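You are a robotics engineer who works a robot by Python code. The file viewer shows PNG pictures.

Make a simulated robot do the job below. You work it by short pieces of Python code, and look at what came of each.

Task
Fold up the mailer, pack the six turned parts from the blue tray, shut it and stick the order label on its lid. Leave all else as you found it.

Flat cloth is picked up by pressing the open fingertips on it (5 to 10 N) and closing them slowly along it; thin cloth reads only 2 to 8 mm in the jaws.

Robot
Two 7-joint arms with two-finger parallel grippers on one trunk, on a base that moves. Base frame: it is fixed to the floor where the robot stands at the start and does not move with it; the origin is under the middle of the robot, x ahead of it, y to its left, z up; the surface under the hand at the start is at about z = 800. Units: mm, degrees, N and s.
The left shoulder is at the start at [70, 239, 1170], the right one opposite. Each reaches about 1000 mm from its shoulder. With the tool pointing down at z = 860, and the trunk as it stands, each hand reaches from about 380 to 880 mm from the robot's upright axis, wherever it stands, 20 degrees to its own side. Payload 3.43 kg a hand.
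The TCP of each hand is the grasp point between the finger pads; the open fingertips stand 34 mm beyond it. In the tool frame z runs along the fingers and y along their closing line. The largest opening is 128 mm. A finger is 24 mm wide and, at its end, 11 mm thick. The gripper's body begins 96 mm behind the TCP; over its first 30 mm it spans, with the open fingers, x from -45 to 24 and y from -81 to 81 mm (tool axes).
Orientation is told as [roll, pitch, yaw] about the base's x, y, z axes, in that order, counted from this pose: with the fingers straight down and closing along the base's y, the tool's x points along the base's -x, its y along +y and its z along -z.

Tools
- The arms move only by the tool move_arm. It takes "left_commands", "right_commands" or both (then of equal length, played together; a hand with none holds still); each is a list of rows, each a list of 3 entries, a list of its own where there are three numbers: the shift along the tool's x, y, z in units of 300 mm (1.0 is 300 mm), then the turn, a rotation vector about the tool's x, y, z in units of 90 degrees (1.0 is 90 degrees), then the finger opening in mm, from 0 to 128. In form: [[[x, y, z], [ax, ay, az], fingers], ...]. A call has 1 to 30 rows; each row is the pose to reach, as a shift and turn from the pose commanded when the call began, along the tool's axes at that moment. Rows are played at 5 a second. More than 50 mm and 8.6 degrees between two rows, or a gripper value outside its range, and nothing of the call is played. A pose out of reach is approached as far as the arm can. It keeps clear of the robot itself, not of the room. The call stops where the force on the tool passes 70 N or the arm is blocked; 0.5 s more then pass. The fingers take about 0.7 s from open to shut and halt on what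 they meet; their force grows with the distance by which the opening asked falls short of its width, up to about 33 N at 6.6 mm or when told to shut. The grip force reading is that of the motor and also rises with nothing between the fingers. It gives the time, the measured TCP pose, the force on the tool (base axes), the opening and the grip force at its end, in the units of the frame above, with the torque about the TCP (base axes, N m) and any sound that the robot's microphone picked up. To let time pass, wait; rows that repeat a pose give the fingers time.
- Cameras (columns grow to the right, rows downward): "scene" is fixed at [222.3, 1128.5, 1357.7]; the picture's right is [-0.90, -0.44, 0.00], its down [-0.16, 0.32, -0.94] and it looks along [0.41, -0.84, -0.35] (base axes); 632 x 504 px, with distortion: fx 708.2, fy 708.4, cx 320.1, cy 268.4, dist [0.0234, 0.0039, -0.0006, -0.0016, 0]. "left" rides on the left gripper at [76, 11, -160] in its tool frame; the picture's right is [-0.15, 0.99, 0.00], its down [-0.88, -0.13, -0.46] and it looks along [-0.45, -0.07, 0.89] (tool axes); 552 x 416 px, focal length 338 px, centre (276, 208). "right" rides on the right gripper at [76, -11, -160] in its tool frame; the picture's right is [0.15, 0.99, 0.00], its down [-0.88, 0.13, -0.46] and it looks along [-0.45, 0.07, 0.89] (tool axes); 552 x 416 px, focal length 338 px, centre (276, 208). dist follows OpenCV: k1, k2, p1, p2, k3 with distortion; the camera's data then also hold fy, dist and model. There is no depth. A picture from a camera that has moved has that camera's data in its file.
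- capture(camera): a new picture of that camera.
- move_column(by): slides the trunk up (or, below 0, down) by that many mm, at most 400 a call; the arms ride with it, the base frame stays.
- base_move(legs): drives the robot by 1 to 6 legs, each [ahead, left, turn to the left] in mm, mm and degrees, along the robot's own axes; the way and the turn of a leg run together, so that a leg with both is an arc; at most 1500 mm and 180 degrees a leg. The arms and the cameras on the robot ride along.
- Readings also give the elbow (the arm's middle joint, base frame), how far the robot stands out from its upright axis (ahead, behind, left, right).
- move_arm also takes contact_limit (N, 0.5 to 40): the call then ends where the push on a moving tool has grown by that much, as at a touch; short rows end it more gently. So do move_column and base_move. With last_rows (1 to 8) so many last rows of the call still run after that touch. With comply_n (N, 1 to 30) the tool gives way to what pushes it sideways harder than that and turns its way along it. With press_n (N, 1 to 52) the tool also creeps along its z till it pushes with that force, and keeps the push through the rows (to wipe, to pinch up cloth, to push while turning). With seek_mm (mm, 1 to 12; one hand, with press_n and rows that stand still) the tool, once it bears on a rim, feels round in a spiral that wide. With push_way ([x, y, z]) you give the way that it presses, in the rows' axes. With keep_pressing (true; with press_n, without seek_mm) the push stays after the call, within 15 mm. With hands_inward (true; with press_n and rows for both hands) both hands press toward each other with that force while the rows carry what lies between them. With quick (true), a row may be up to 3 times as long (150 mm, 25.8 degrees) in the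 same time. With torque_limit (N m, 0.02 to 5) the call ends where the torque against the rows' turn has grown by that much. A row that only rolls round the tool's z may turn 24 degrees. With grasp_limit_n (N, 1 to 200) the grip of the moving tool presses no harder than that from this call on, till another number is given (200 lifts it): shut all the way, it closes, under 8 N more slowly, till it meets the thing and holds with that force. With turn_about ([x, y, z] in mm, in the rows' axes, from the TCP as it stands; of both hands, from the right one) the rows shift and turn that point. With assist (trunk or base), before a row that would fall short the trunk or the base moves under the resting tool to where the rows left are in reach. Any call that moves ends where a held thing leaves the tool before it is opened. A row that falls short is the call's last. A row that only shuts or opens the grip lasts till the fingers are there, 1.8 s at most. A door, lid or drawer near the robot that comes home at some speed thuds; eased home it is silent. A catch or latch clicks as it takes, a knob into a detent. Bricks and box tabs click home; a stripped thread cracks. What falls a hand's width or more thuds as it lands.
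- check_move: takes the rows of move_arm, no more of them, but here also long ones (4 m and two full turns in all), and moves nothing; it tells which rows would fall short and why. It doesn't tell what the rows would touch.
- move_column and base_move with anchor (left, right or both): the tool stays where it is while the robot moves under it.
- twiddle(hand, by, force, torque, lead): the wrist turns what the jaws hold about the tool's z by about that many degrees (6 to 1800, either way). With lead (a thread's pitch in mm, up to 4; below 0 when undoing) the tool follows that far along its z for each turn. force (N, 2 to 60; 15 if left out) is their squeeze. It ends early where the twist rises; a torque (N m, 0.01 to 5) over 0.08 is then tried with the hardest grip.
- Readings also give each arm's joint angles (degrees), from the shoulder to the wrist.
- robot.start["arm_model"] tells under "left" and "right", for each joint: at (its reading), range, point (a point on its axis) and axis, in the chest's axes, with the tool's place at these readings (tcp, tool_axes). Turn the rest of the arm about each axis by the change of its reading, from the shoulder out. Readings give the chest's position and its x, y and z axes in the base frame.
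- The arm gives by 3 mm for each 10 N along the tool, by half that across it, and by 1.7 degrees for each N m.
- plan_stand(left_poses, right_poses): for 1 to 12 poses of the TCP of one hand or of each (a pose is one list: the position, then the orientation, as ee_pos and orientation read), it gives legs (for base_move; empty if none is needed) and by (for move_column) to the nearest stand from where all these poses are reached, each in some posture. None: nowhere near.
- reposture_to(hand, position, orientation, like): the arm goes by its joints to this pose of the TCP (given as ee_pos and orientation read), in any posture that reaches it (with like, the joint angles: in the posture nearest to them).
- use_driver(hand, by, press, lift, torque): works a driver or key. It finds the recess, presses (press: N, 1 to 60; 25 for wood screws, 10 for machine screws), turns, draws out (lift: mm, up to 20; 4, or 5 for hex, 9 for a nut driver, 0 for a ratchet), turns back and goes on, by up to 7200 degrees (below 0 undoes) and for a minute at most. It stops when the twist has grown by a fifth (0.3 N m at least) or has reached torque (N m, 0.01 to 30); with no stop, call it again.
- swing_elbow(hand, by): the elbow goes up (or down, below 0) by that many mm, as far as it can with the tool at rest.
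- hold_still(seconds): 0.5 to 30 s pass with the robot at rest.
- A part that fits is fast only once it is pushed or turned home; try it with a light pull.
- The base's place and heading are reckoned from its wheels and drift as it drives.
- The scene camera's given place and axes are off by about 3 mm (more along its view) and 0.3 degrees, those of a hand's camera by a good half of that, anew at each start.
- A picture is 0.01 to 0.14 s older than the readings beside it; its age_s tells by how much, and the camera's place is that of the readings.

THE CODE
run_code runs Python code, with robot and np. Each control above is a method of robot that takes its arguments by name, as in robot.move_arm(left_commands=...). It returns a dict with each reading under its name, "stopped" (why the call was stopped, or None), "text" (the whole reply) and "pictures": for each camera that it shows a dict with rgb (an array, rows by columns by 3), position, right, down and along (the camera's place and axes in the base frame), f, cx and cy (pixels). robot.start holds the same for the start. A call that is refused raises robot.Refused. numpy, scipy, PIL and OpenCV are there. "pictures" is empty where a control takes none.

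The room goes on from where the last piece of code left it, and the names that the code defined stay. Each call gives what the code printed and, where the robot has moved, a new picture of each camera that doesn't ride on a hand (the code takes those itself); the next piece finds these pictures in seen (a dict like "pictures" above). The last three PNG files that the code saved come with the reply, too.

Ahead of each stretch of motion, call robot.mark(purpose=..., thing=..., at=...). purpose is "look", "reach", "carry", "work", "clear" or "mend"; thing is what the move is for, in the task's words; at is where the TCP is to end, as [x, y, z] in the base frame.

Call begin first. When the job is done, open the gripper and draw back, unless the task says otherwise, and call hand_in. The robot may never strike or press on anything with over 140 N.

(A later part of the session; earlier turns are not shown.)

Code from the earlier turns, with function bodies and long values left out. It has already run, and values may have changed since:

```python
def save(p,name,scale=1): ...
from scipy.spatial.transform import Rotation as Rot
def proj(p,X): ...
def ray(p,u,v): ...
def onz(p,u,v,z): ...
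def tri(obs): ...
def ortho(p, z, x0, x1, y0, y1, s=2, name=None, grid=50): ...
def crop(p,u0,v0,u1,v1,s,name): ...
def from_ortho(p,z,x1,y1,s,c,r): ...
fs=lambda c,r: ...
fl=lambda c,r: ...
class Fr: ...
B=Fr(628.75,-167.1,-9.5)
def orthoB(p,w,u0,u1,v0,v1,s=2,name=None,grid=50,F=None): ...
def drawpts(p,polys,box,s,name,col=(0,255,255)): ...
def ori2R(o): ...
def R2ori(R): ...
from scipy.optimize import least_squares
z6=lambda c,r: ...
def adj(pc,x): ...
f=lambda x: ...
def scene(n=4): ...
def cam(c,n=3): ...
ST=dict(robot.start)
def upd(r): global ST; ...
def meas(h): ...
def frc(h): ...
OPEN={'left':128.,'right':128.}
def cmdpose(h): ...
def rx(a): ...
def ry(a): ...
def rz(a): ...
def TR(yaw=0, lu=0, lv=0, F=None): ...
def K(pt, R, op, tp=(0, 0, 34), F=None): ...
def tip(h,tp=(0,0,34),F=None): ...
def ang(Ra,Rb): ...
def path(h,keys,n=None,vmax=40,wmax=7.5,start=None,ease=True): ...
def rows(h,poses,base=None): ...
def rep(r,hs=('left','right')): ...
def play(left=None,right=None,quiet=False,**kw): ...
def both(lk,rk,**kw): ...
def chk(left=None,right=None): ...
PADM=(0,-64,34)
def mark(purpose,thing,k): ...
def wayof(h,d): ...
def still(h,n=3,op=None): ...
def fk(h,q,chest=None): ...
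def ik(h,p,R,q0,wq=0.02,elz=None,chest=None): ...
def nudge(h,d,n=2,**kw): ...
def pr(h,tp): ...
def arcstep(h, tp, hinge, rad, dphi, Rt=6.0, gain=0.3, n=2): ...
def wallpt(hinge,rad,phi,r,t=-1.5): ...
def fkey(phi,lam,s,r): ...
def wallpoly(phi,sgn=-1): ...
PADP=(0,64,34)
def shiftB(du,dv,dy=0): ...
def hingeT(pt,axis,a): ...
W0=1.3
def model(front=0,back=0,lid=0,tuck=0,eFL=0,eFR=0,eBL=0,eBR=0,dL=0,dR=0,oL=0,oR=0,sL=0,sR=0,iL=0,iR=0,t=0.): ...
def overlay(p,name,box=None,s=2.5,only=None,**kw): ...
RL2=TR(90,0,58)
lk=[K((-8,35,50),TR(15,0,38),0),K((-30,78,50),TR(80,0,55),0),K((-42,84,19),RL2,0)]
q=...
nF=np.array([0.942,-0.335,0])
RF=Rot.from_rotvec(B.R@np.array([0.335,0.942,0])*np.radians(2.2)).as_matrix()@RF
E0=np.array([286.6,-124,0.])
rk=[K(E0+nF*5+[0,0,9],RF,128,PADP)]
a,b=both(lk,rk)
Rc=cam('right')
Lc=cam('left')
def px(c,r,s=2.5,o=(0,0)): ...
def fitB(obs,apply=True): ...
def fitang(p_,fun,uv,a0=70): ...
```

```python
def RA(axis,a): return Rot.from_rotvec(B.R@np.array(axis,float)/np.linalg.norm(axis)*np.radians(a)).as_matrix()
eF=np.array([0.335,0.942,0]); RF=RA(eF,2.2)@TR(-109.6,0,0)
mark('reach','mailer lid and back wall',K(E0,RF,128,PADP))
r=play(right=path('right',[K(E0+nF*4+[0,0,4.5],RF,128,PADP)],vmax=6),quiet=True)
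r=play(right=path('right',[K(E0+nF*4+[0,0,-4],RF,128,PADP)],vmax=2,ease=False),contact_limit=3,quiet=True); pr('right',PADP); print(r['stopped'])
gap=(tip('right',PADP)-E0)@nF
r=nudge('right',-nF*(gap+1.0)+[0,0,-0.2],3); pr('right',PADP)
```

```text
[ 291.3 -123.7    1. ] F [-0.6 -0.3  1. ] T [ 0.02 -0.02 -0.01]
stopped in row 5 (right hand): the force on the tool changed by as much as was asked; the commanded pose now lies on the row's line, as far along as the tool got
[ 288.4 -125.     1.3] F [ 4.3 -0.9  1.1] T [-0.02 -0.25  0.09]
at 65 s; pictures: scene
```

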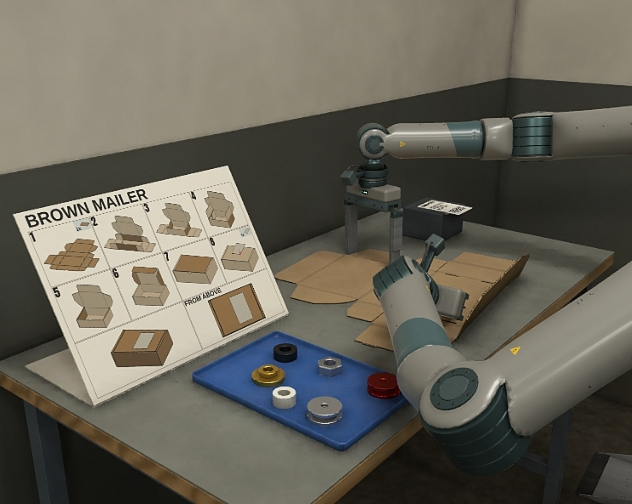

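```python
p0,R0=cmdpose('right'); Hb=np.array([77,0,1.3])
def rotB(q,phi):
    T=hingeT((77,0,W0),(0,-1,0),phi); return (T@np.r_[q,1])[:3]
OUT=np.array([-12,64,34.]); INN=np.array([12,64,34.])
qo=B.L(p0+R0@OUT)
ps=[(p0,R0,128)]*3
for ph in (0.6,1.8,3.5,6,9,12,15,18,21,24,27,30,33):
    roll=np.interp(ph,[12,33],[0,10])
    Rn=RA(nF,-roll)@R0
    ps.append((B.W(rotB(qo,ph))-Rn@OUT,Rn,128))
print(B.L(ps[-1][0]+ps[-1][1]@INN).round(1),B.L(ps[-1][0]+ps[-1][1]@OUT).round(1))
qi=rotB(B.L(ps[-1][0]+ps[-1][1]@INN),-33); R1=ps[-1][1]
for ph,yw in((35.5,4),(38,8),(40,12)):
    Rn=RA((0,0,1),yw)@R1; ps.append((B.W(rotB(qi,ph))-Rn@INN,Rn,128))
chk(right=ps)
mark('work','mailer lid and back wall',ps[-1])
r=play(right=ps,press_n=5,push_way=wayof('right',-nF),keep_pressing=True); pr('right',INN); rep(r,['left'])
Rc=cam('right');Lc=cam('left'); save(Rc,'r.png',2); Sc=scene(); overlay(Sc,'s.png',(260,120,560,380),4,front=70,back=40);
```

```text
[ 258.5 -114.1  108.8] [ 250.4 -136.3  113.1]
every row is in reach
right tip [ 171.8 -114.5  133. ] F(uvw) [ 0.4 -0.2  0.5] T [ 0.05 -0.01  0.  ] op 127.9 g 0.0 q [87, 31, -79, 72, -100, 107, -37]
 t 69.9 stopped: None ["right joints allow a turn about the tool's z of: [210.0, -130.0]"]
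[ 236.7 -111.7  128.8] F [ 0.4 -0.2  0.5] T [ 0.05 -0.01  0.  ]
left tip [-37.   86.9  12.1] F(uvw) [ 0.5  0.1 36.2] T [-0.83  0.05 -0.03] op 0.0 g 24.9 q [47, 33, -64, 104, -84, 50, -48]
 t 69.9 stopped: None ["right joints allow a turn about the tool's z of: [210.0, -130.0]"]
at 70 s; pictures: scene, r.png, s.png
```

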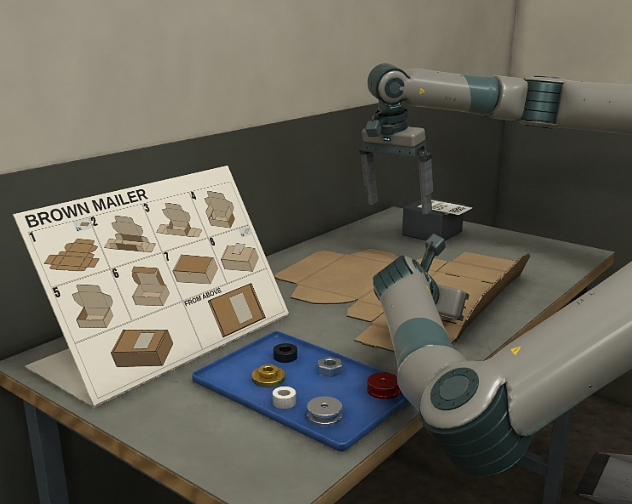

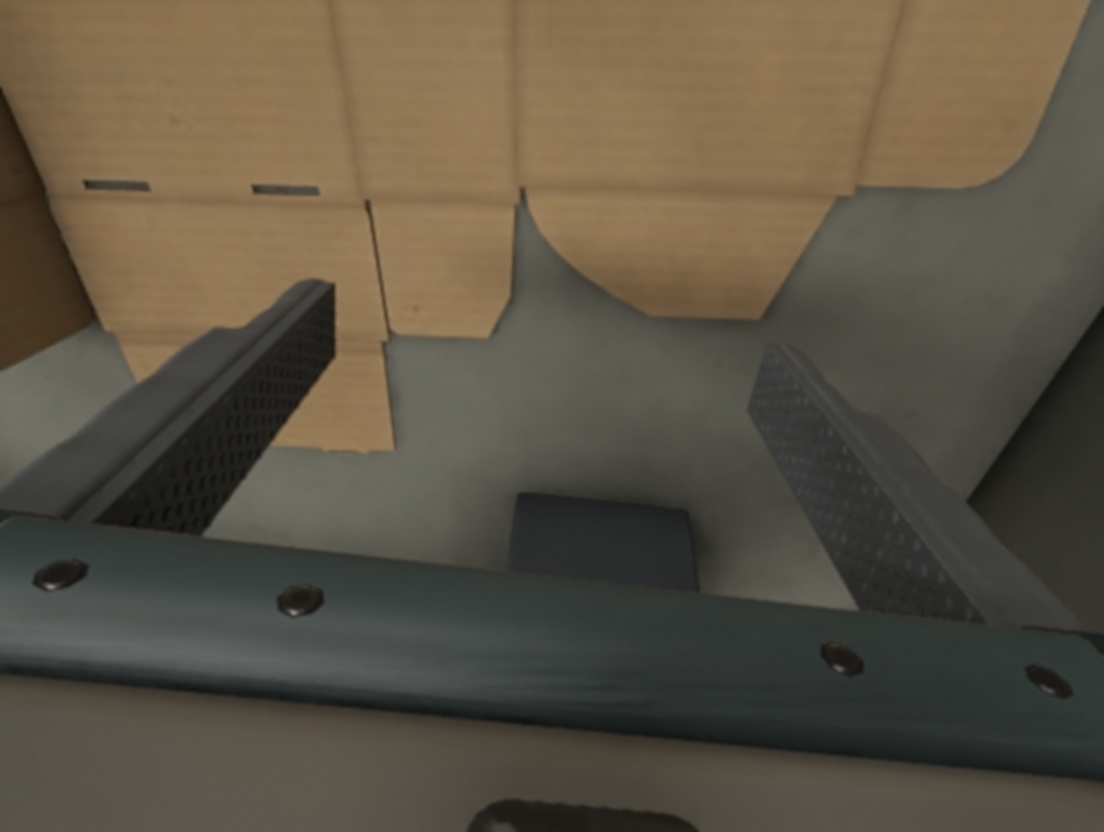

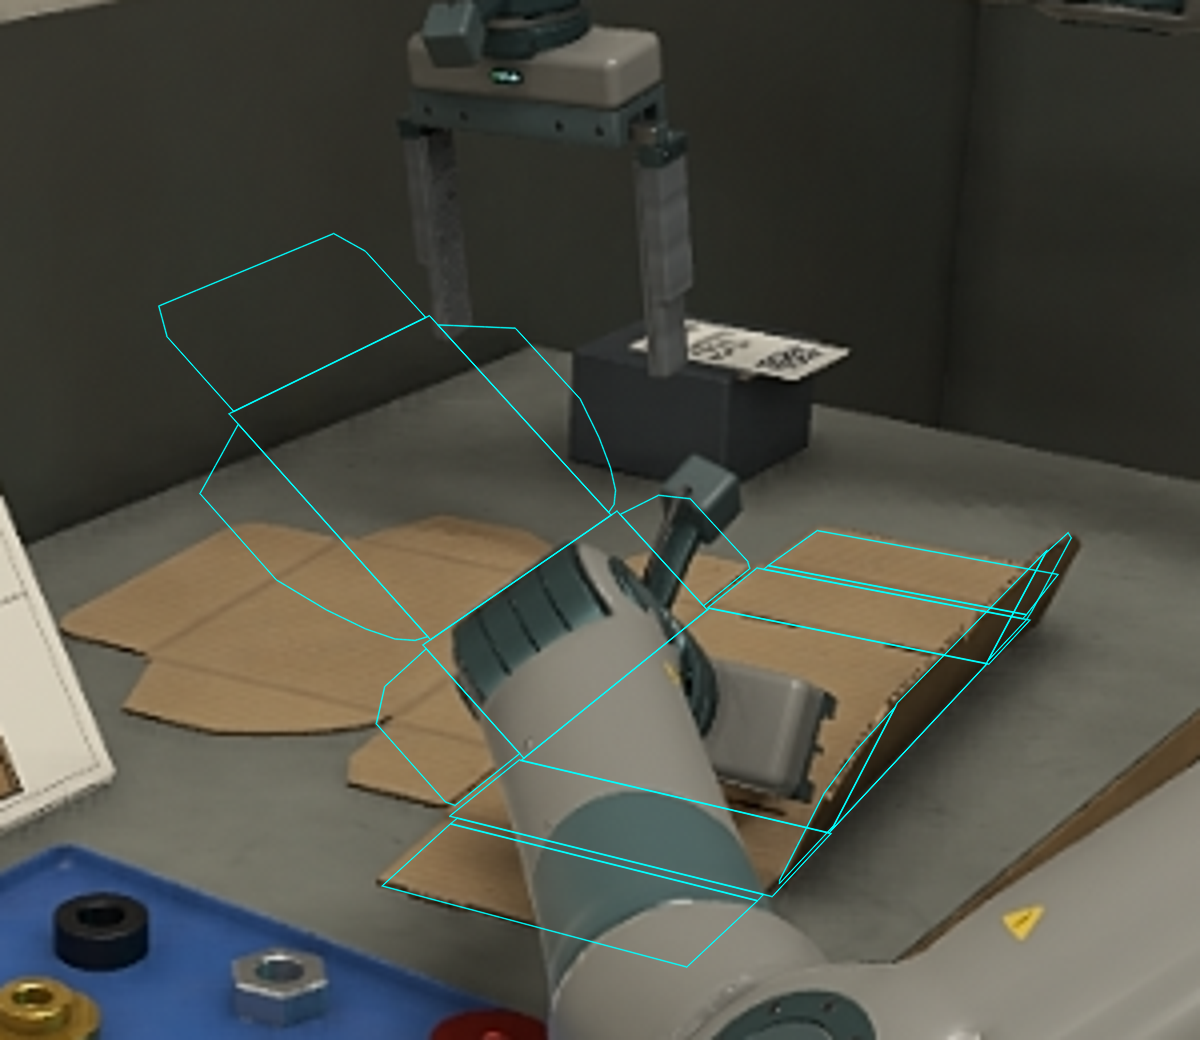

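```python
mark('mend','mailer lid and back wall',K(E0,RF,128,PADP))
r=play(right=path('right',[K(E0+nF*2+[0,0,50],RF,128,PADP),K(E0+nF*5+[0,0,5],RF,128,PADP)],vmax=30),quiet=True)
r=play(right=path('right',[K(E0+nF*5+[0,0,-4],RF,128,PADP)],vmax=2,ease=False),contact_limit=3,quiet=True); pr('right',PADP); print(r['stopped'])
Rc=cam('right'); orthoB(Rc,2.6,200,380,-200,-40,5,'ob.png',20)
gap=(tip('right',PADP)-E0)@nF
r=nudge('right',-nF*(gap+1.5)+[0,0,-0.6],3); pr('right',PADP)
def Fm(h,n=3):
    # mean force from readings taken without motion
    out=[]
    for i in range(n):
        r=robot.capture(camera=h); 
        if h+'_ft_force' in r: out.append(r[h+'_ft_force'])
    return np.array(out)
print(Fm('right'))
```

```text
[ 291.1 -124.2    0.4] F [ 0.2 -1.2  0.6] T [-0.01 -0.04 -0.03]
stopped in row 5 (right hand): the force on the tool changed by as much as was asked; the commanded pose now lies on the row's line, as far along as the tool got
[ 286.7 -126.3    0.6] F [ 5.9 -1.  -0.1] T [-0.05 -0.15 -0.02]
[]
at 74 s; pictures: scene, ob.png
```

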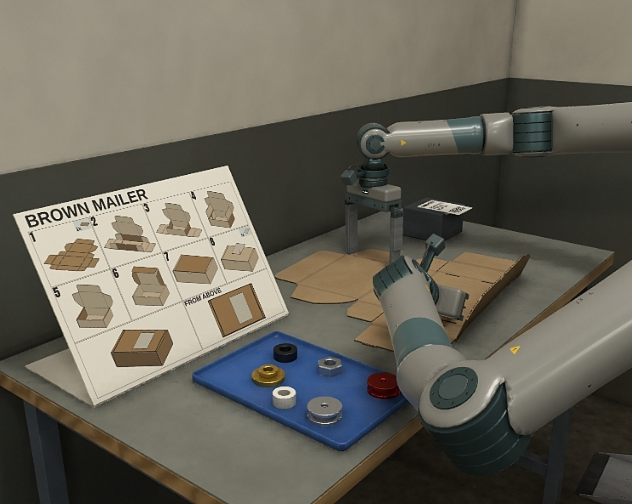

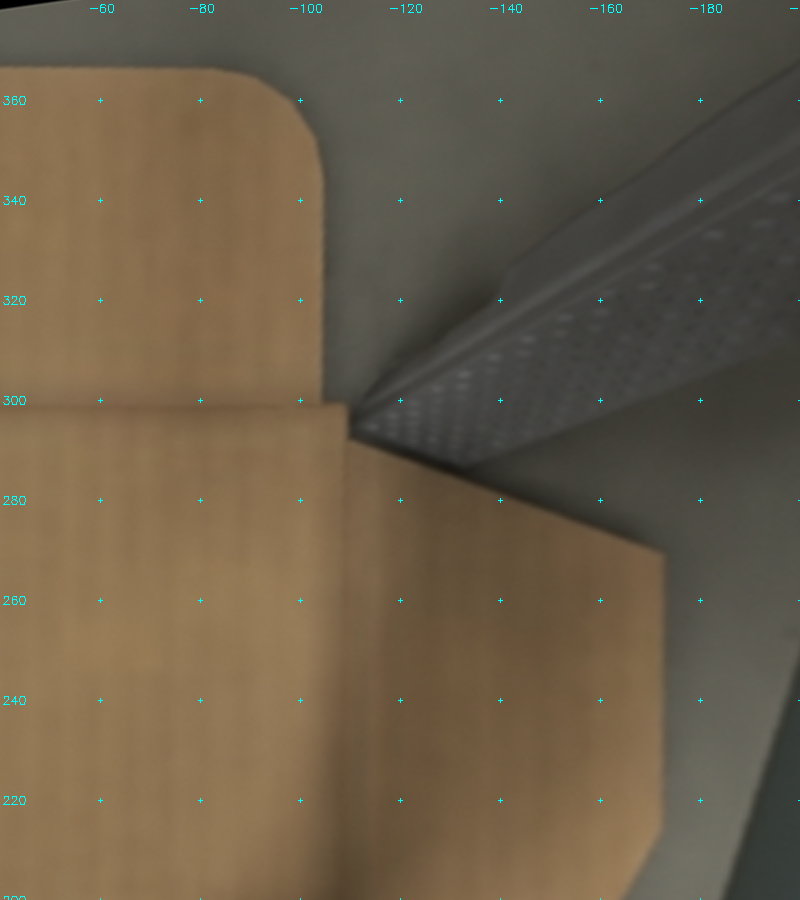

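```python
def liftstep(h,tp,hpt,axis,n0,dphi,Nt,phi,gain=0.25,n=3):
    # rotate the contact about the hinge by dphi; correct the push along the edge's normal
    q=tip(h,tp); Rm=lambda a: Rot.from_rotvec(np.array(axis,float)*np.radians(a)).as_matrix()
    N=(frc(h)@B.R)@(Rm(phi)@n0)
    d=Rm(dphi)@(q-hpt)-(q-hpt)-Rm(phi+dphi)@n0*np.clip(gain*(Nt-N),-1.2,1.5)
    nudge(h,d,n); q=tip(h,tp); F=frc(h)@B.R; phi+=dphi
    N=F@(Rm(phi)@n0); T=-F@(Rm(phi)@[0,0,1.]); rr=(q-hpt)-np.array(axis)*((q-hpt)@np.array(axis))
    print('phi %.1f (tip %.1f) L %.1f N %.1f T %.1f'%(phi,np.degrees(np.arcsin(rr[2]/np.linalg.norm(rr))),np.linalg.norm(rr),N,T),F.round(1))
    return phi,N
mark('work','mailer lid and back wall',K(rotB(E0,35),RF,128,PADP))
phi=0
for d,Nt in ((0,10),(2,10),(3,10),(4,10),(4,9),(4,9)):
    phi,N=liftstep('right',PADP,Hb,(0,-1,0),nF,d,Nt,phi,n=2 if d==0 else 3)
    if N<2: break
Rc=cam('right'); save(Rc,'r.png',2); Sc=scene(); overlay(Sc,'s.png',(260,120,560,380),4,front=70,back=phi);
```

```text
phi 0.0 (tip -0.1) L 209.4 N 6.8 T 0.6 [ 6.4 -2.2 -0.6]
phi 2.0 (tip 2.1) L 209.6 N 7.2 T 1.1 [ 6.7 -2.9 -0.9]
phi 5.0 (tip 4.7) L 208.7 N 8.2 T 1.0 [ 7.4 -3.8 -0.4]
phi 9.0 (tip 9.1) L 208.1 N 9.4 T 1.7 [ 8.5 -4.6 -0.4]
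phi 13.0 (tip 12.7) L 208.3 N 7.1 T 1.1 [ 6.4 -3.5  0.3]
phi 17.0 (tip 16.8) L 208.2 N 7.7 T 1.3 [ 6.6 -4.5  0.7]
at 81 s; pictures: scene, r.png, s.png
```

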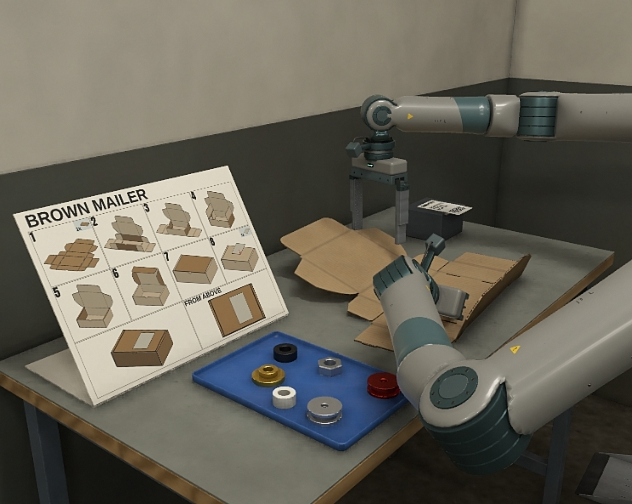

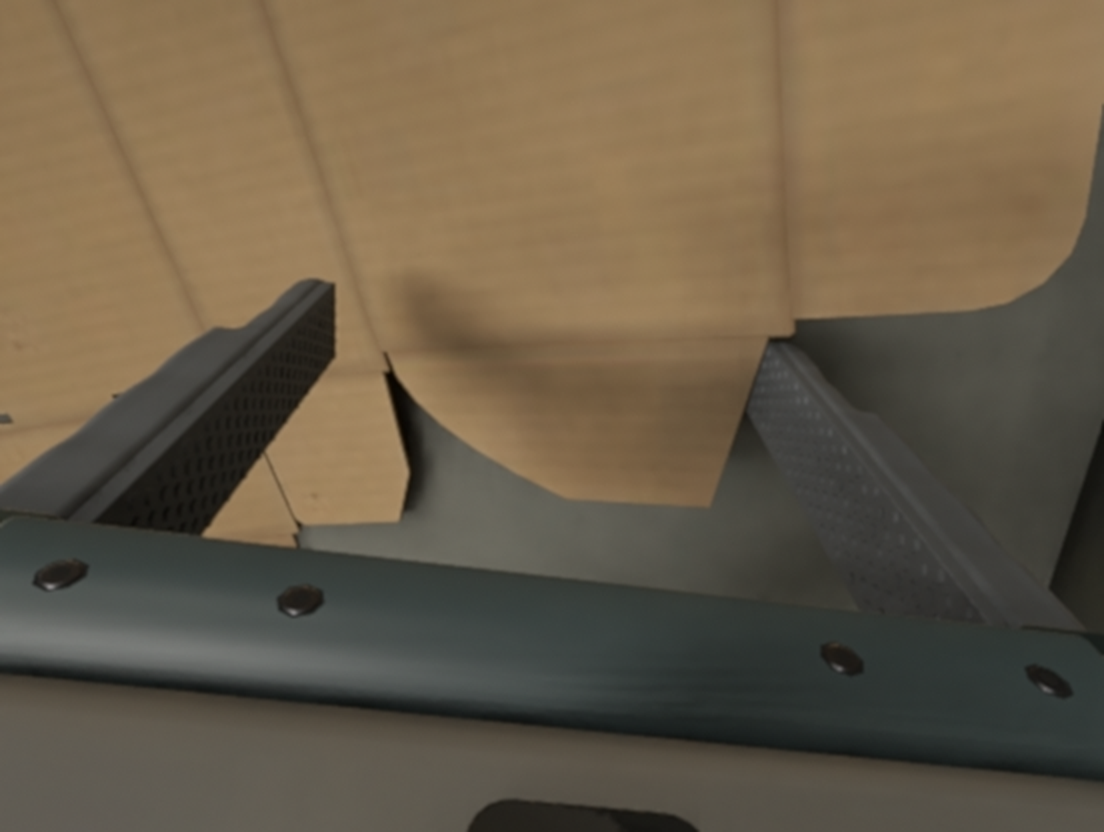

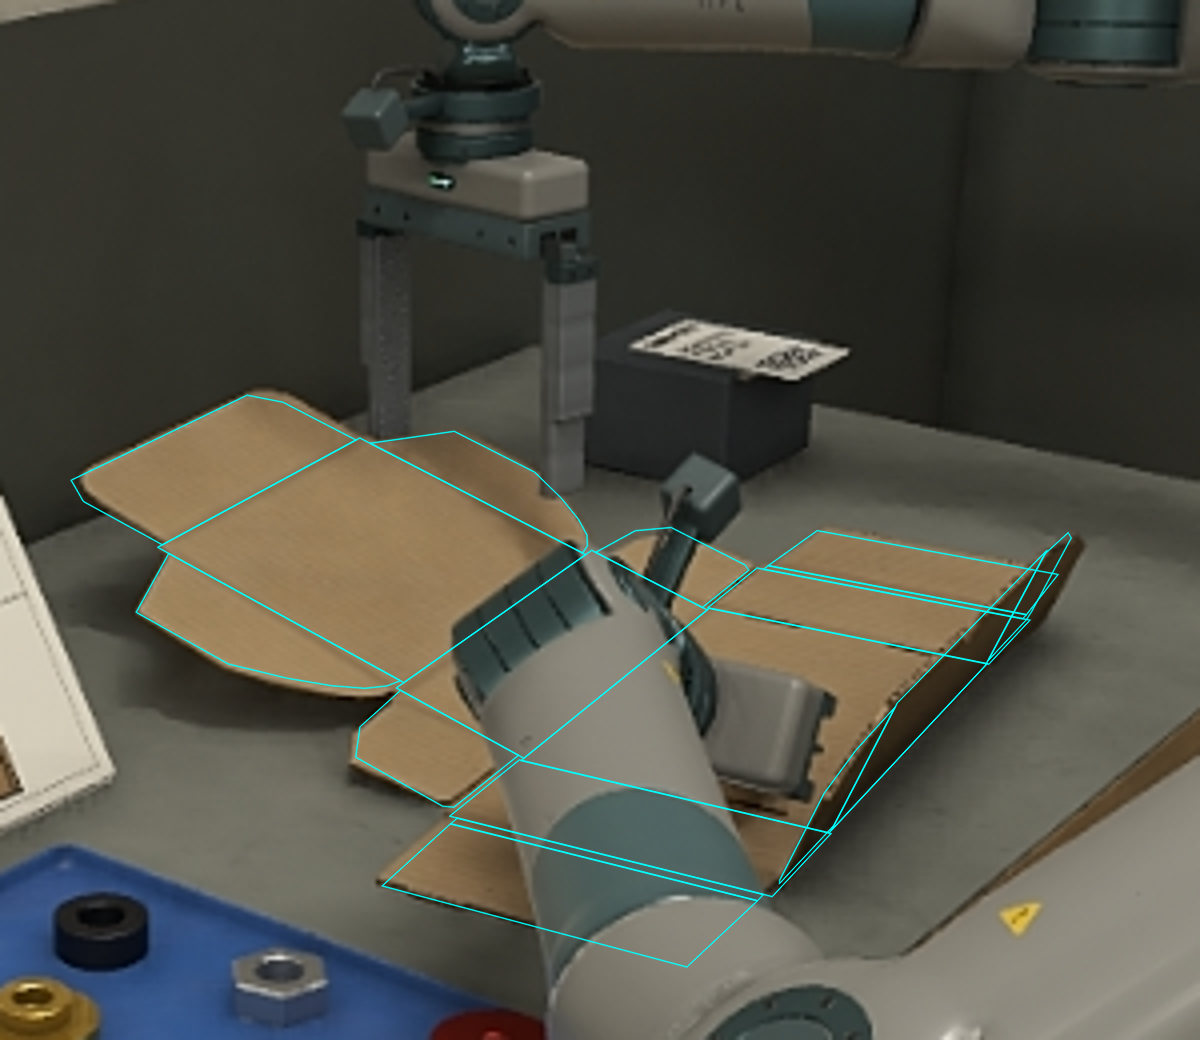

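```python
for d,Nt in ((5,7),(5,6.5),(5,6.5),(5,6.5),(5,6.5)):
    phi,N=liftstep('right',PADP,Hb,(0,-1,0),nF,d,Nt,phi,n=3)
    if N<2: break
Rc=cam('right'); save(Rc,'r.png',2); Sc=scene(); overlay(Sc,'s.png',(260,100,560,380),4,front=66,back=phi);
```

```text
phi 22.0 (tip 21.3) L 206.3 N 0.2 T 0.5 [ 0.3 -0.2 -0.4]
at 82 s; pictures: scene, r.png, s.png
```

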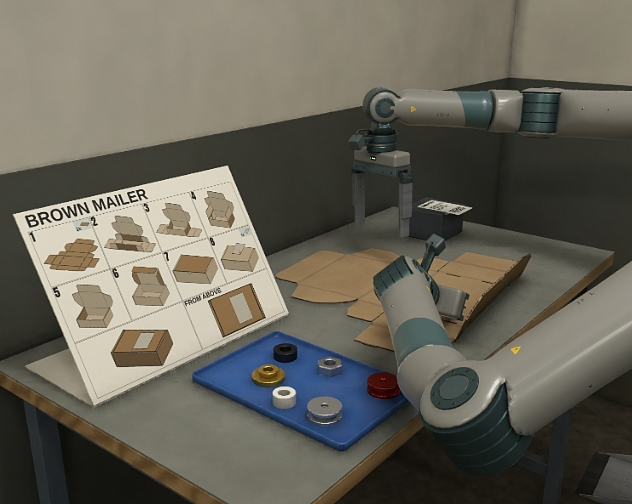

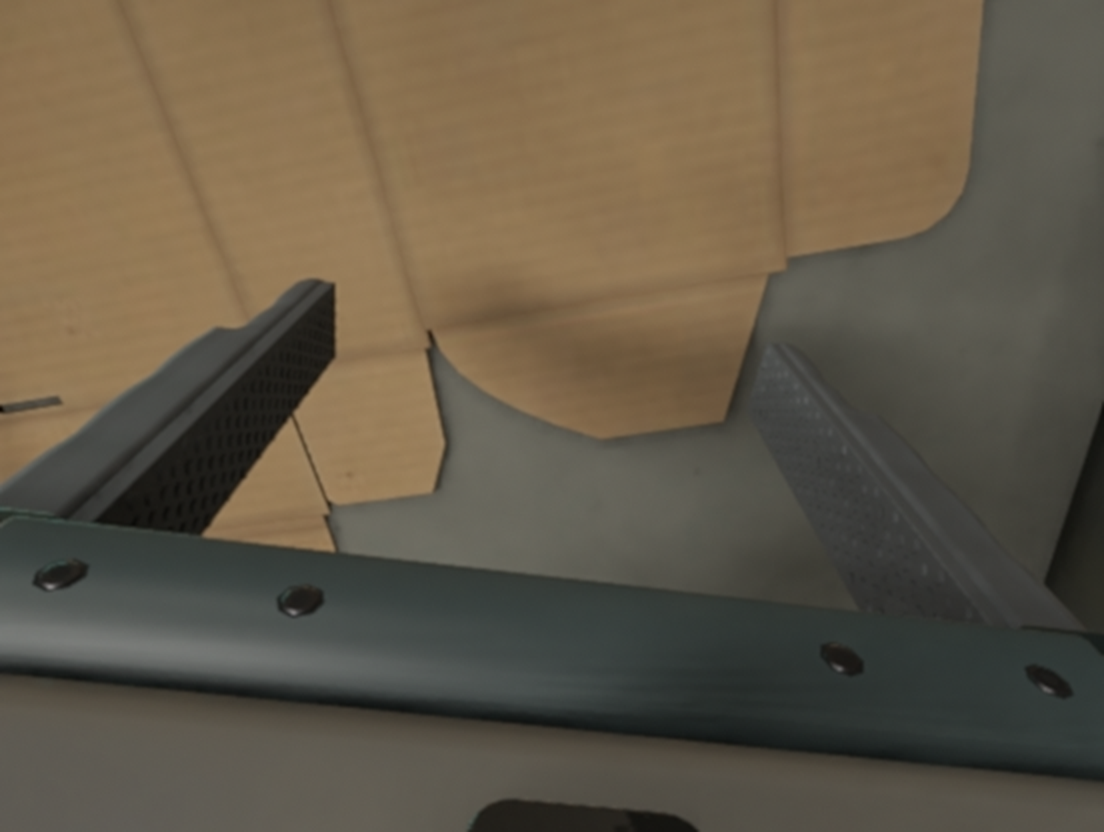

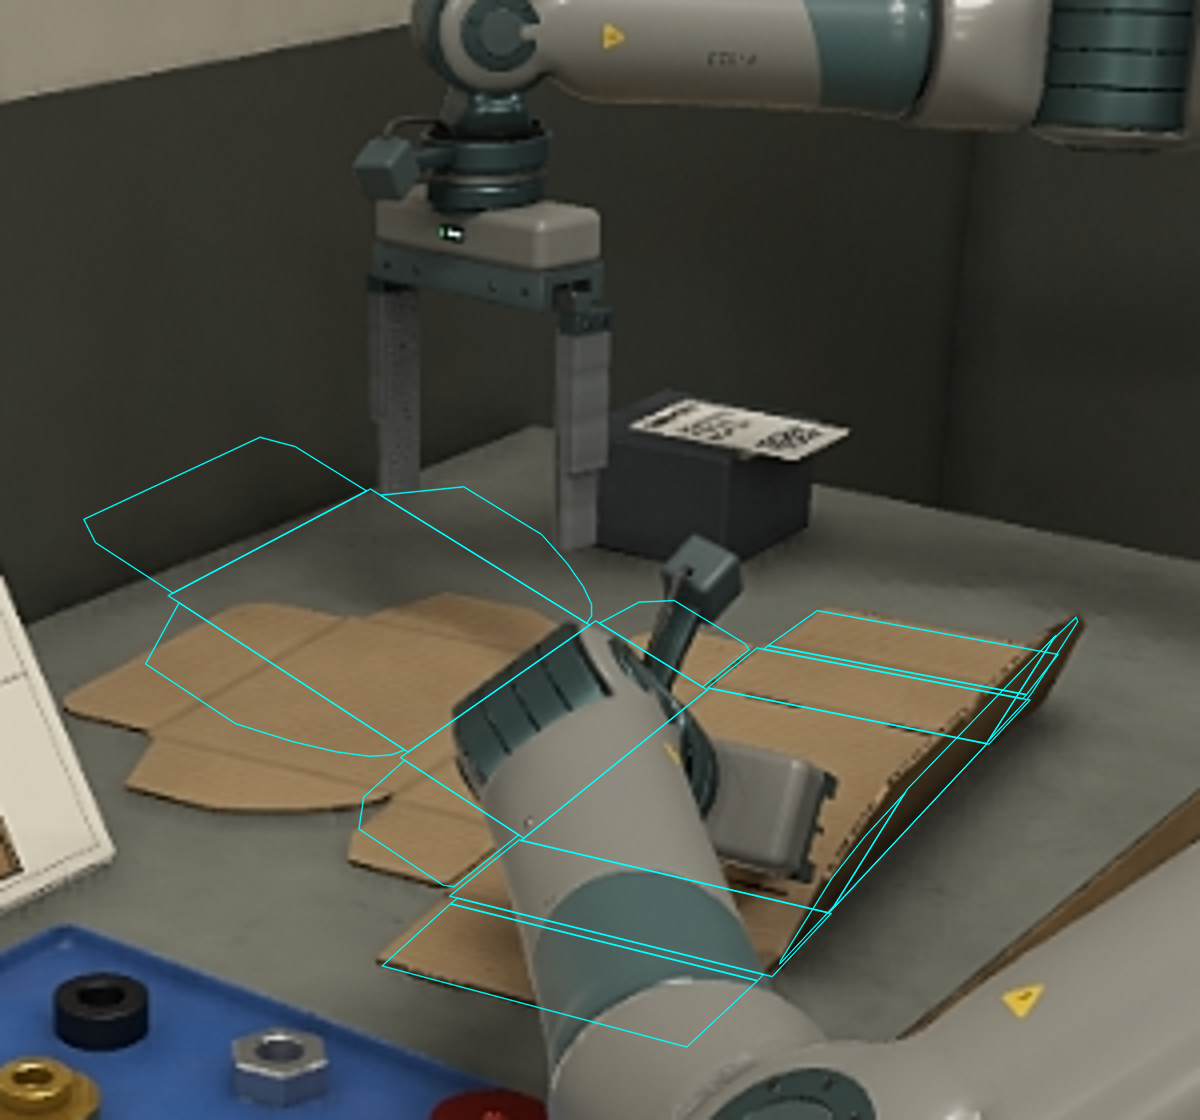

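```python
E1=np.array([285.6,-127,0.]); RF1=RA((0,0,1),2.5)@RA(eF,2.4)@TR(-109.6,0,0)
mark('mend','mailer lid and back wall',K(E1,RF1,128,PADP))
r=play(right=path('right',[K(E1+nF*3+[0,0,35],RF1,128,PADP),K(E1+nF*5+[0,0,5],RF1,128,PADP)],vmax=30),quiet=True)
r=play(right=path('right',[K(E1+nF*5+[0,0,-4],RF1,128,PADP)],vmax=2,ease=False),contact_limit=3,quiet=True); pr('right',PADP)
gap=(tip('right',PADP)-E1)@nF
r=nudge('right',-nF*(gap+2.2)+[0,0,-0.6],3); pr('right',PADP)
def turnstep(h,tp,dR,d,n=3):
    # rotate by dR (base axes) about tool point tp and shift that point by d (box axes)
    p,R=cmdpose(h); c=p+R@np.asarray(tp,float); rv=Rot.from_matrix(dR).as_rotvec(); ps=[]
    n=max(n,int(np.ceil(np.degrees(np.linalg.norm(rv))/8)))
    for i in range(n):
        s=(i+1)/n; Rn=Rot.from_rotvec(rv*s).as_matrix()@R; ps.append((c+B.R@np.asarray(d,float)*s-Rn@np.asarray(tp,float),Rn,OPEN[h]))
    return play(**{h:ps},quiet=True)
def Nof(h,n): return (frc(h)@B.R)@np.asarray(n,float)
N=Nof('right',nF)
if N<7: nudge('right',-nF*min(2,0.35*(9-N)),2); pr('right',PADP)
mark('work','mailer lid and back wall',K(E1+[0,0,10],RF1,128,PADP))
for i in range(3):
    N=Nof('right',nF)
    if N<2: break
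    turnstep('right',OUT,RA(eF,0.9)@RA(nF,11.5),np.array([0,0,2.])-nF*np.clip(0.3*(9-N),-1,1.5),3); pr('right',OUT); print('   A',tip('right',INN).round(1))
Rc=cam('right'); save(Rc,'r.png',2); Sc=scene(); crop(Sc,260,160,460,330,6,'s.png')
```

```text
[ 291.2 -129.3    0.9] F [-0.9 -0.6  1.4] T [ 0.   -0.02 -0.05]
[ 284.7 -129.     1.8] F [ 6.5 -2.2 -0.6] T [-0.07 -0.24 -0.13]
[ 284.4 -129.3    2. ] F [ 8.1 -3.   0.4] T [-0.12 -0.3  -0.19]
[ 279.  -144.1    4. ] F [ 8.9 -3.7  0.7] T [-0.09 -0.27 -0.25]
   A [ 286.2 -121.7    8.8]
[ 279.  -141.3    5.8] F [ 6.  -3.  -0.9] T [-0.07 -0.13 -0.22]
   A [ 285.7 -120.3   15.2]
[ 278.  -140.7    5.9] F [ 3.9 -0.8 -0.1] T [-0.01 -0.13 -0.09]
   A [ 284.2 -121.9   19.6]
at 90 s; pictures: scene, r.png, s.png
```

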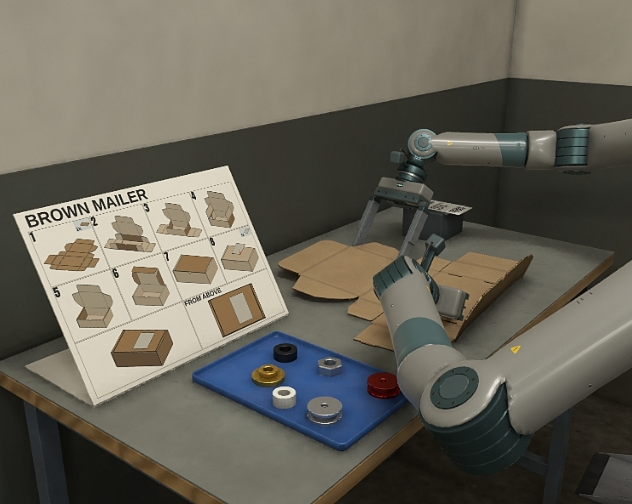

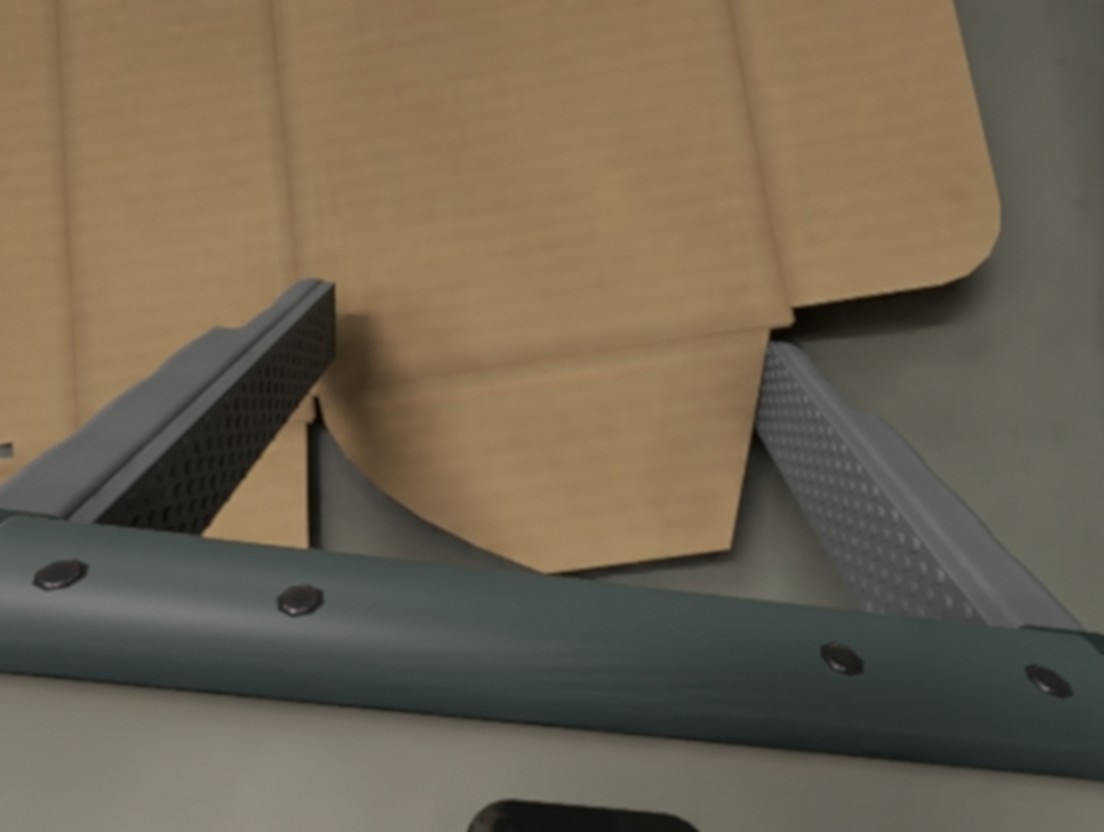

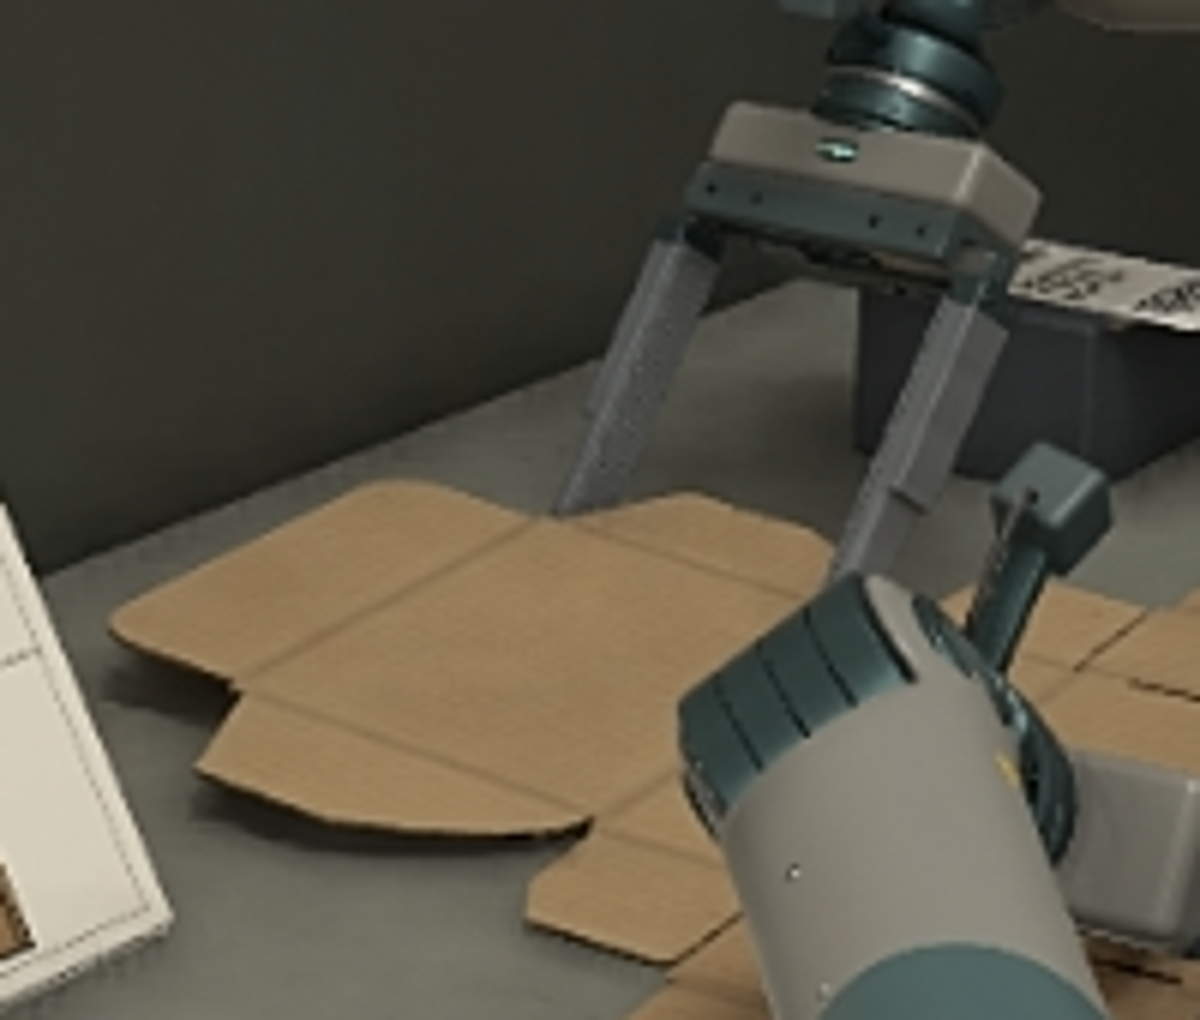

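```python
Cc=np.array([-12,64,26.]); qC=tip('right',Cc); print(qC.round(1)); 
def backR(roll,lam,yaw):
    # yaw: offset of the pad normal from -u (deg), lam: outward lean, roll: about the pad normal
    n=np.array([np.cos(np.radians(yaw)),-np.sin(np.radians(yaw)),0]); e=np.array([-n[1],n[0],0])
    return RA(e,lam)@RA(n,roll)@TR(-90-yaw,0,0)
print(ang(backR(34.5,5,17.1),meas('right')[1]))
q=np.array(ST['right_joint angles']); print(q)
ph0=np.degrees(np.arctan2(qC[2]-1.3,qC[0]-77)); rC=np.hypot(qC[2]-1.3,qC[0]-77); print(ph0,rC)
for ph,roll,lam,yaw in [(8,34,9,20),(14,32,13,20),(20,30,17,20),(30,26,20,19),(40,22,22,17),(50,20,22,14),(60,18,22,8),(70,16,18,2),(90,12,0,0),(120,10,0,0),(140,10,0,0)]:
    k=K(rotB(qC,ph-ph0),backR(roll,lam,yaw),128,Cc); q,e=ik('right',k[0],k[1],q); print(ph,q.round(0),round(e,1))
```

```text
[ 277.  -145.1   12.5]
2.3519492919157416
[ 66.   42.9 -64.6  64.9 -79.8  70.6 -54.7]
3.2073508349330084 200.35869898356216
8 [ 69.  41. -65.  60. -77.  76. -50.] 0.0
14 [ 72.  39. -65.  56. -76.  82. -49.] 0.0
20 [ 75.  37. -66.  52. -75.  88. -48.] 0.0
30 [ 79.  36. -67.  51. -74.  95. -46.] 0.0
40 [ 83.  36. -69.  52. -74. 102. -44.] 0.0
50 [ 84.  38. -69.  58. -73. 105. -41.] 0.0
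60 [ 85.  40. -69.  65. -72. 109. -42.] 0.0
70 [ 86.  44. -69.  77. -72. 109. -42.] 0.0
90 [ 83.  57. -66. 110. -81.  98. -30.] 0.0
120 [ 80.  64. -66. 130. -80.  95. -18.] 0.0
140 [ 75.  68. -68. 140. -85.  89. -14.] 0.0
at 90 s; pictures: none, as the robot has not moved
```

```python
def Rb(a): return Rot.from_rotvec(np.array([0,-1,0.])*np.radians(a)).as_matrix()
cur=(34.5,5,18); phi=3.5
mark('work','mailer lid and back wall',K(rotB(qC,60),backR(18,22,8),128,Cc))
def bstep(ph,cfg,Nt,n=3):
    global cur,phi
    q=tip('right',Cc); N=Nof('right',Rb(phi)@nF)
    d=Rb(ph-phi)@(q-Hb)-(q-Hb)-Rb(ph)@nF*np.clip(0.3*(Nt-N),-1.5,1.5)
    turnstep('right',Cc,backR(*cfg)@backR(*cur).T,d,n); cur=cfg; phi=ph
    q=tip('right',Cc)-Hb; F=frc('right')@B.R
    print('phi %.0f tip %.1f L %.1f N %.1f T %.1f'%(ph,np.degrees(np.arctan2(q[2],q[0])),np.hypot(q[0],q[2]),F@Rb(ph)@nF,-F@Rb(ph)@[0,0,1.]),F.round(1))
    return np.linalg.norm(F)
for ph,cfg,Nt in [(7,(34,9,21),7),(13,(32,13,21),6),(20,(30,17,21),5),(28,(27,20,20),5),(37,(24,22,19),4)]:
    if bstep(ph,cfg,Nt,3)<1.0: break
Rc=cam('right'); save(Rc,'r.png',2); Sc=scene(); overlay(Sc,'s.png',(260,100,560,380),4,front=64,back=phi);
```

```text
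phi 7 tip 6.6 L 199.7 N 3.1 T 1.3 [ 2.5 -2.8 -1. ]
phi 13 tip 13.2 L 198.7 N 2.6 T 1.8 [ 2.1 -2.6 -1.3]
phi 20 tip 19.8 L 198.3 N 2.3 T 0.8 [ 1.7 -2.8 -0.3]
phi 28 tip 27.9 L 198.3 N 3.4 T 1.5 [ 3.2 -2.2  0. ]
phi 37 tip 37.3 L 196.4 N 4.6 T 1.8 [ 4.5 -1.8  1.1]
at 96 s; pictures: scene, r.png, s.png
```

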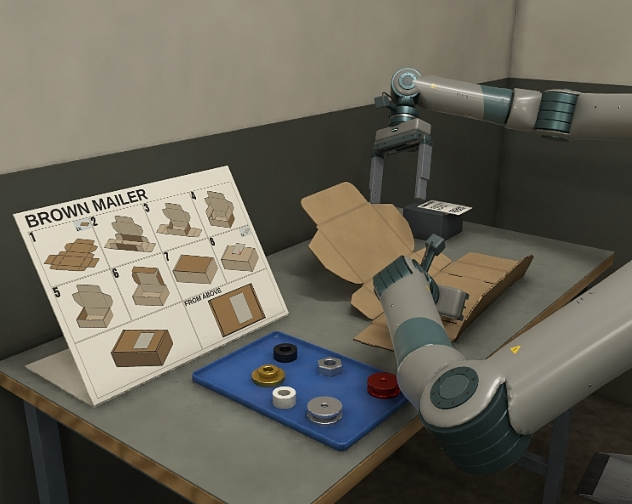

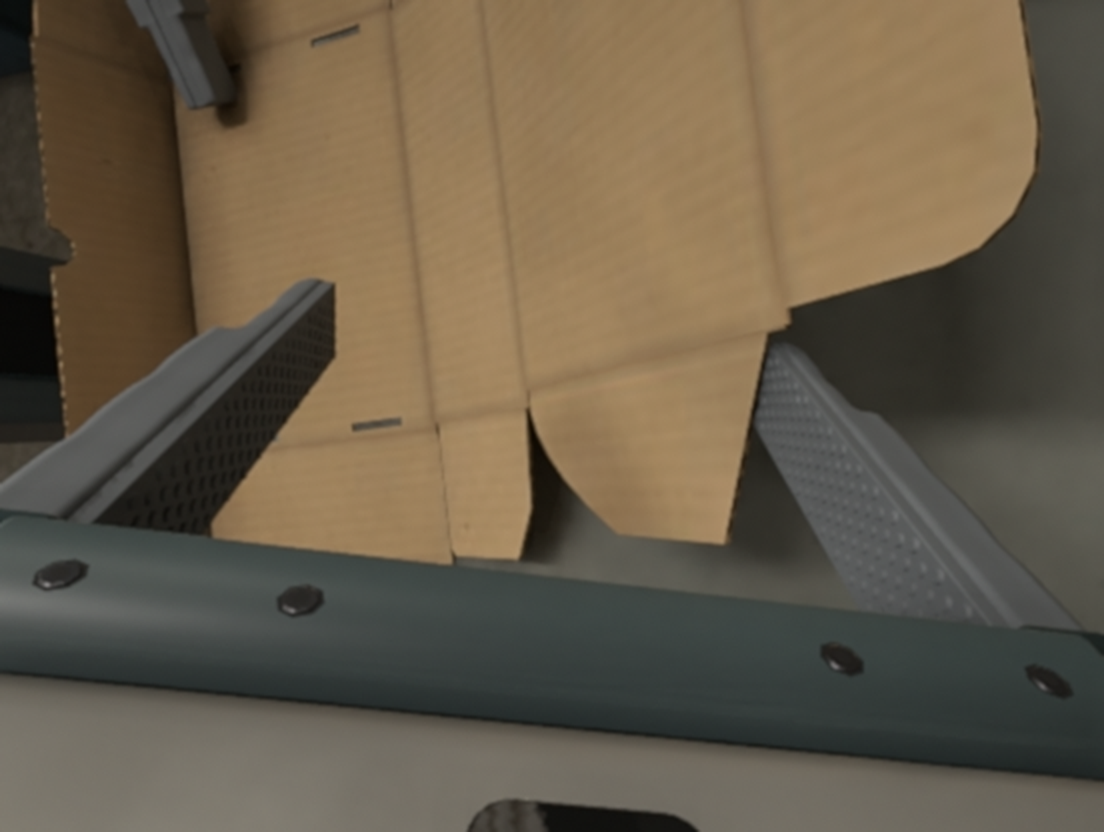

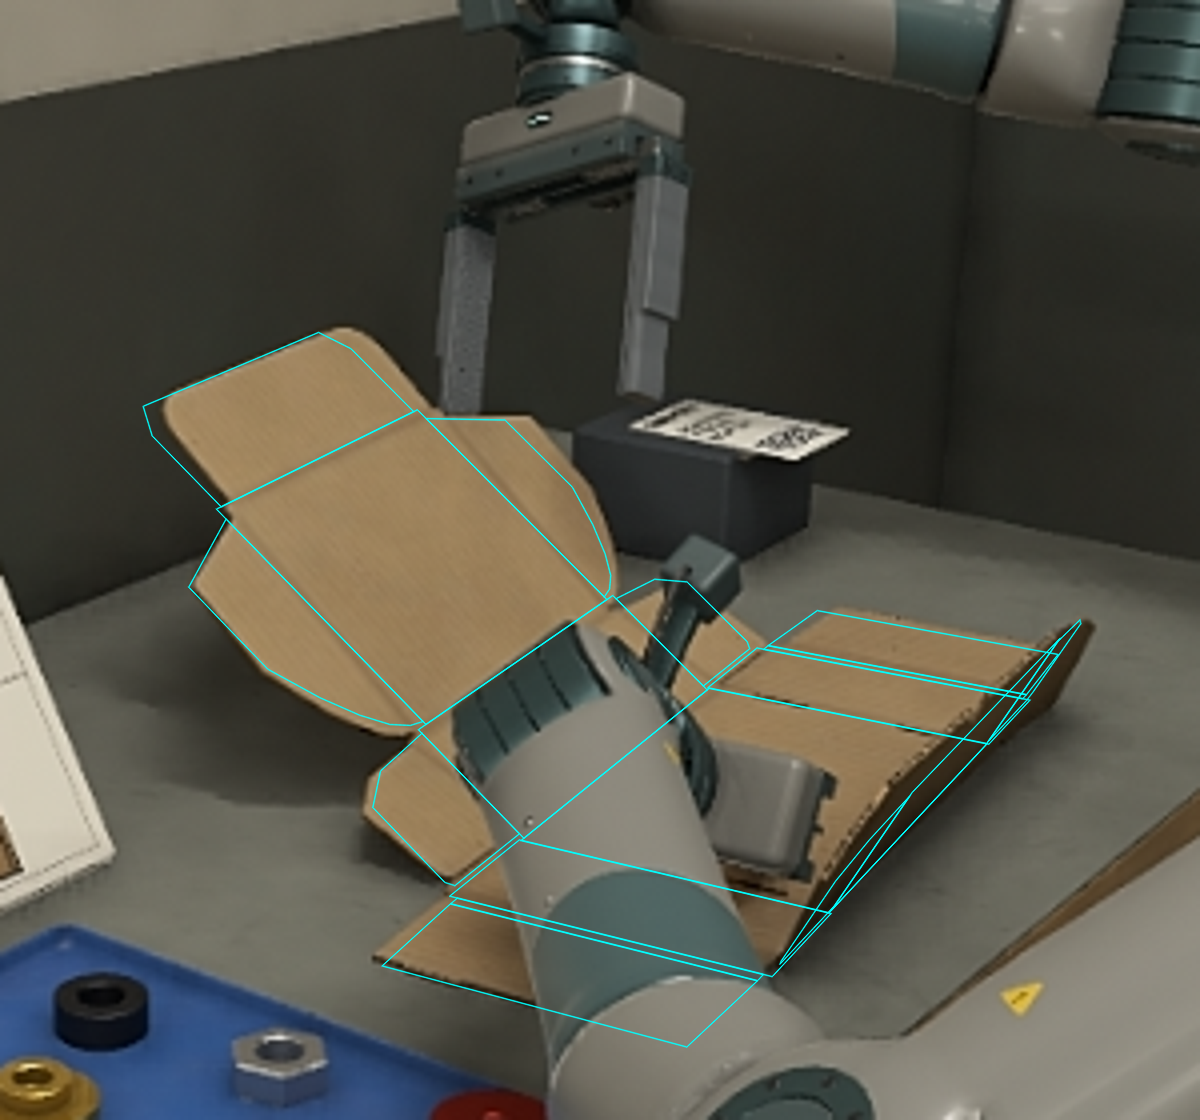

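```python
fitB([(Rc,(40.6,-112.2,2.6),px(376,424,2)),(Rc,(40.6,112.2,2.6),px(335,36,2))])
qC=tip('right',Cc); print(qC.round(1),tip('right',OUT).round(1))
def bkey(ph,r_,v,cfg,op): return K(wallpt((77,v,1.3),(1,0,0),ph,r_,0),backR(*cfg),op,(-12,op/2,34))
qO=tip('right',OUT)-Hb; r0=np.hypot(qO[0],qO[2]); a0=np.degrees(np.arctan2(qO[2],qO[0])); v0=qO[1]; print(r0,a0,v0)
k1=[bkey(a0+8,r0-1,v0,(22,23,17),128),bkey(a0+17,r0-3.5,v0,(20,23,13),128),bkey(a0+26,r0-9,v0+2,(18,22,8),128),bkey(72,r0-16,-136,(16,17,3),128),bkey(84,174,-135,(15,8,0),120)]
a=path('right',k1,vmax=16,ease=False); chk(right=a)
mark('work','mailer lid and back wall',bkey(145,170,-134,(15,0,0),64))
r=play(right=a); pr('right',OUT)
Sc=scene(); overlay(Sc,'s.png',(260,60,560,380),3.5,front=64,back=80,lid=8);
```

```text
shift [-3.9 -0.8  0. ] dyaw -1.7 res [-0.0, -0.3, 0.1, 0.3]
B [ 545.3 -155.7  800. ] -6.96
[ 241.4 -135.5  120.2] [ 239.8 -131.5  113.4]
197.68729917726068 34.545159448805244 -131.5481331818122
every row is in reach
right tip [  38.8 -122.   186.3] F(uvw) [1.3 0.4 1. ] T [ 0.   -0.09 -0.06] op 120.7 g 0.4 q [85, 54, -71, 101, -75, 97, -32]
 t 99.1 stopped: None ["right joints allow a turn about the tool's z of: [210.0, -140.0]"]
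[ 101.8 -133.6  174.7] F [1.3 0.4 1. ] T [ 0.   -0.09 -0.06]
at 99 s; pictures: scene, s.png
```

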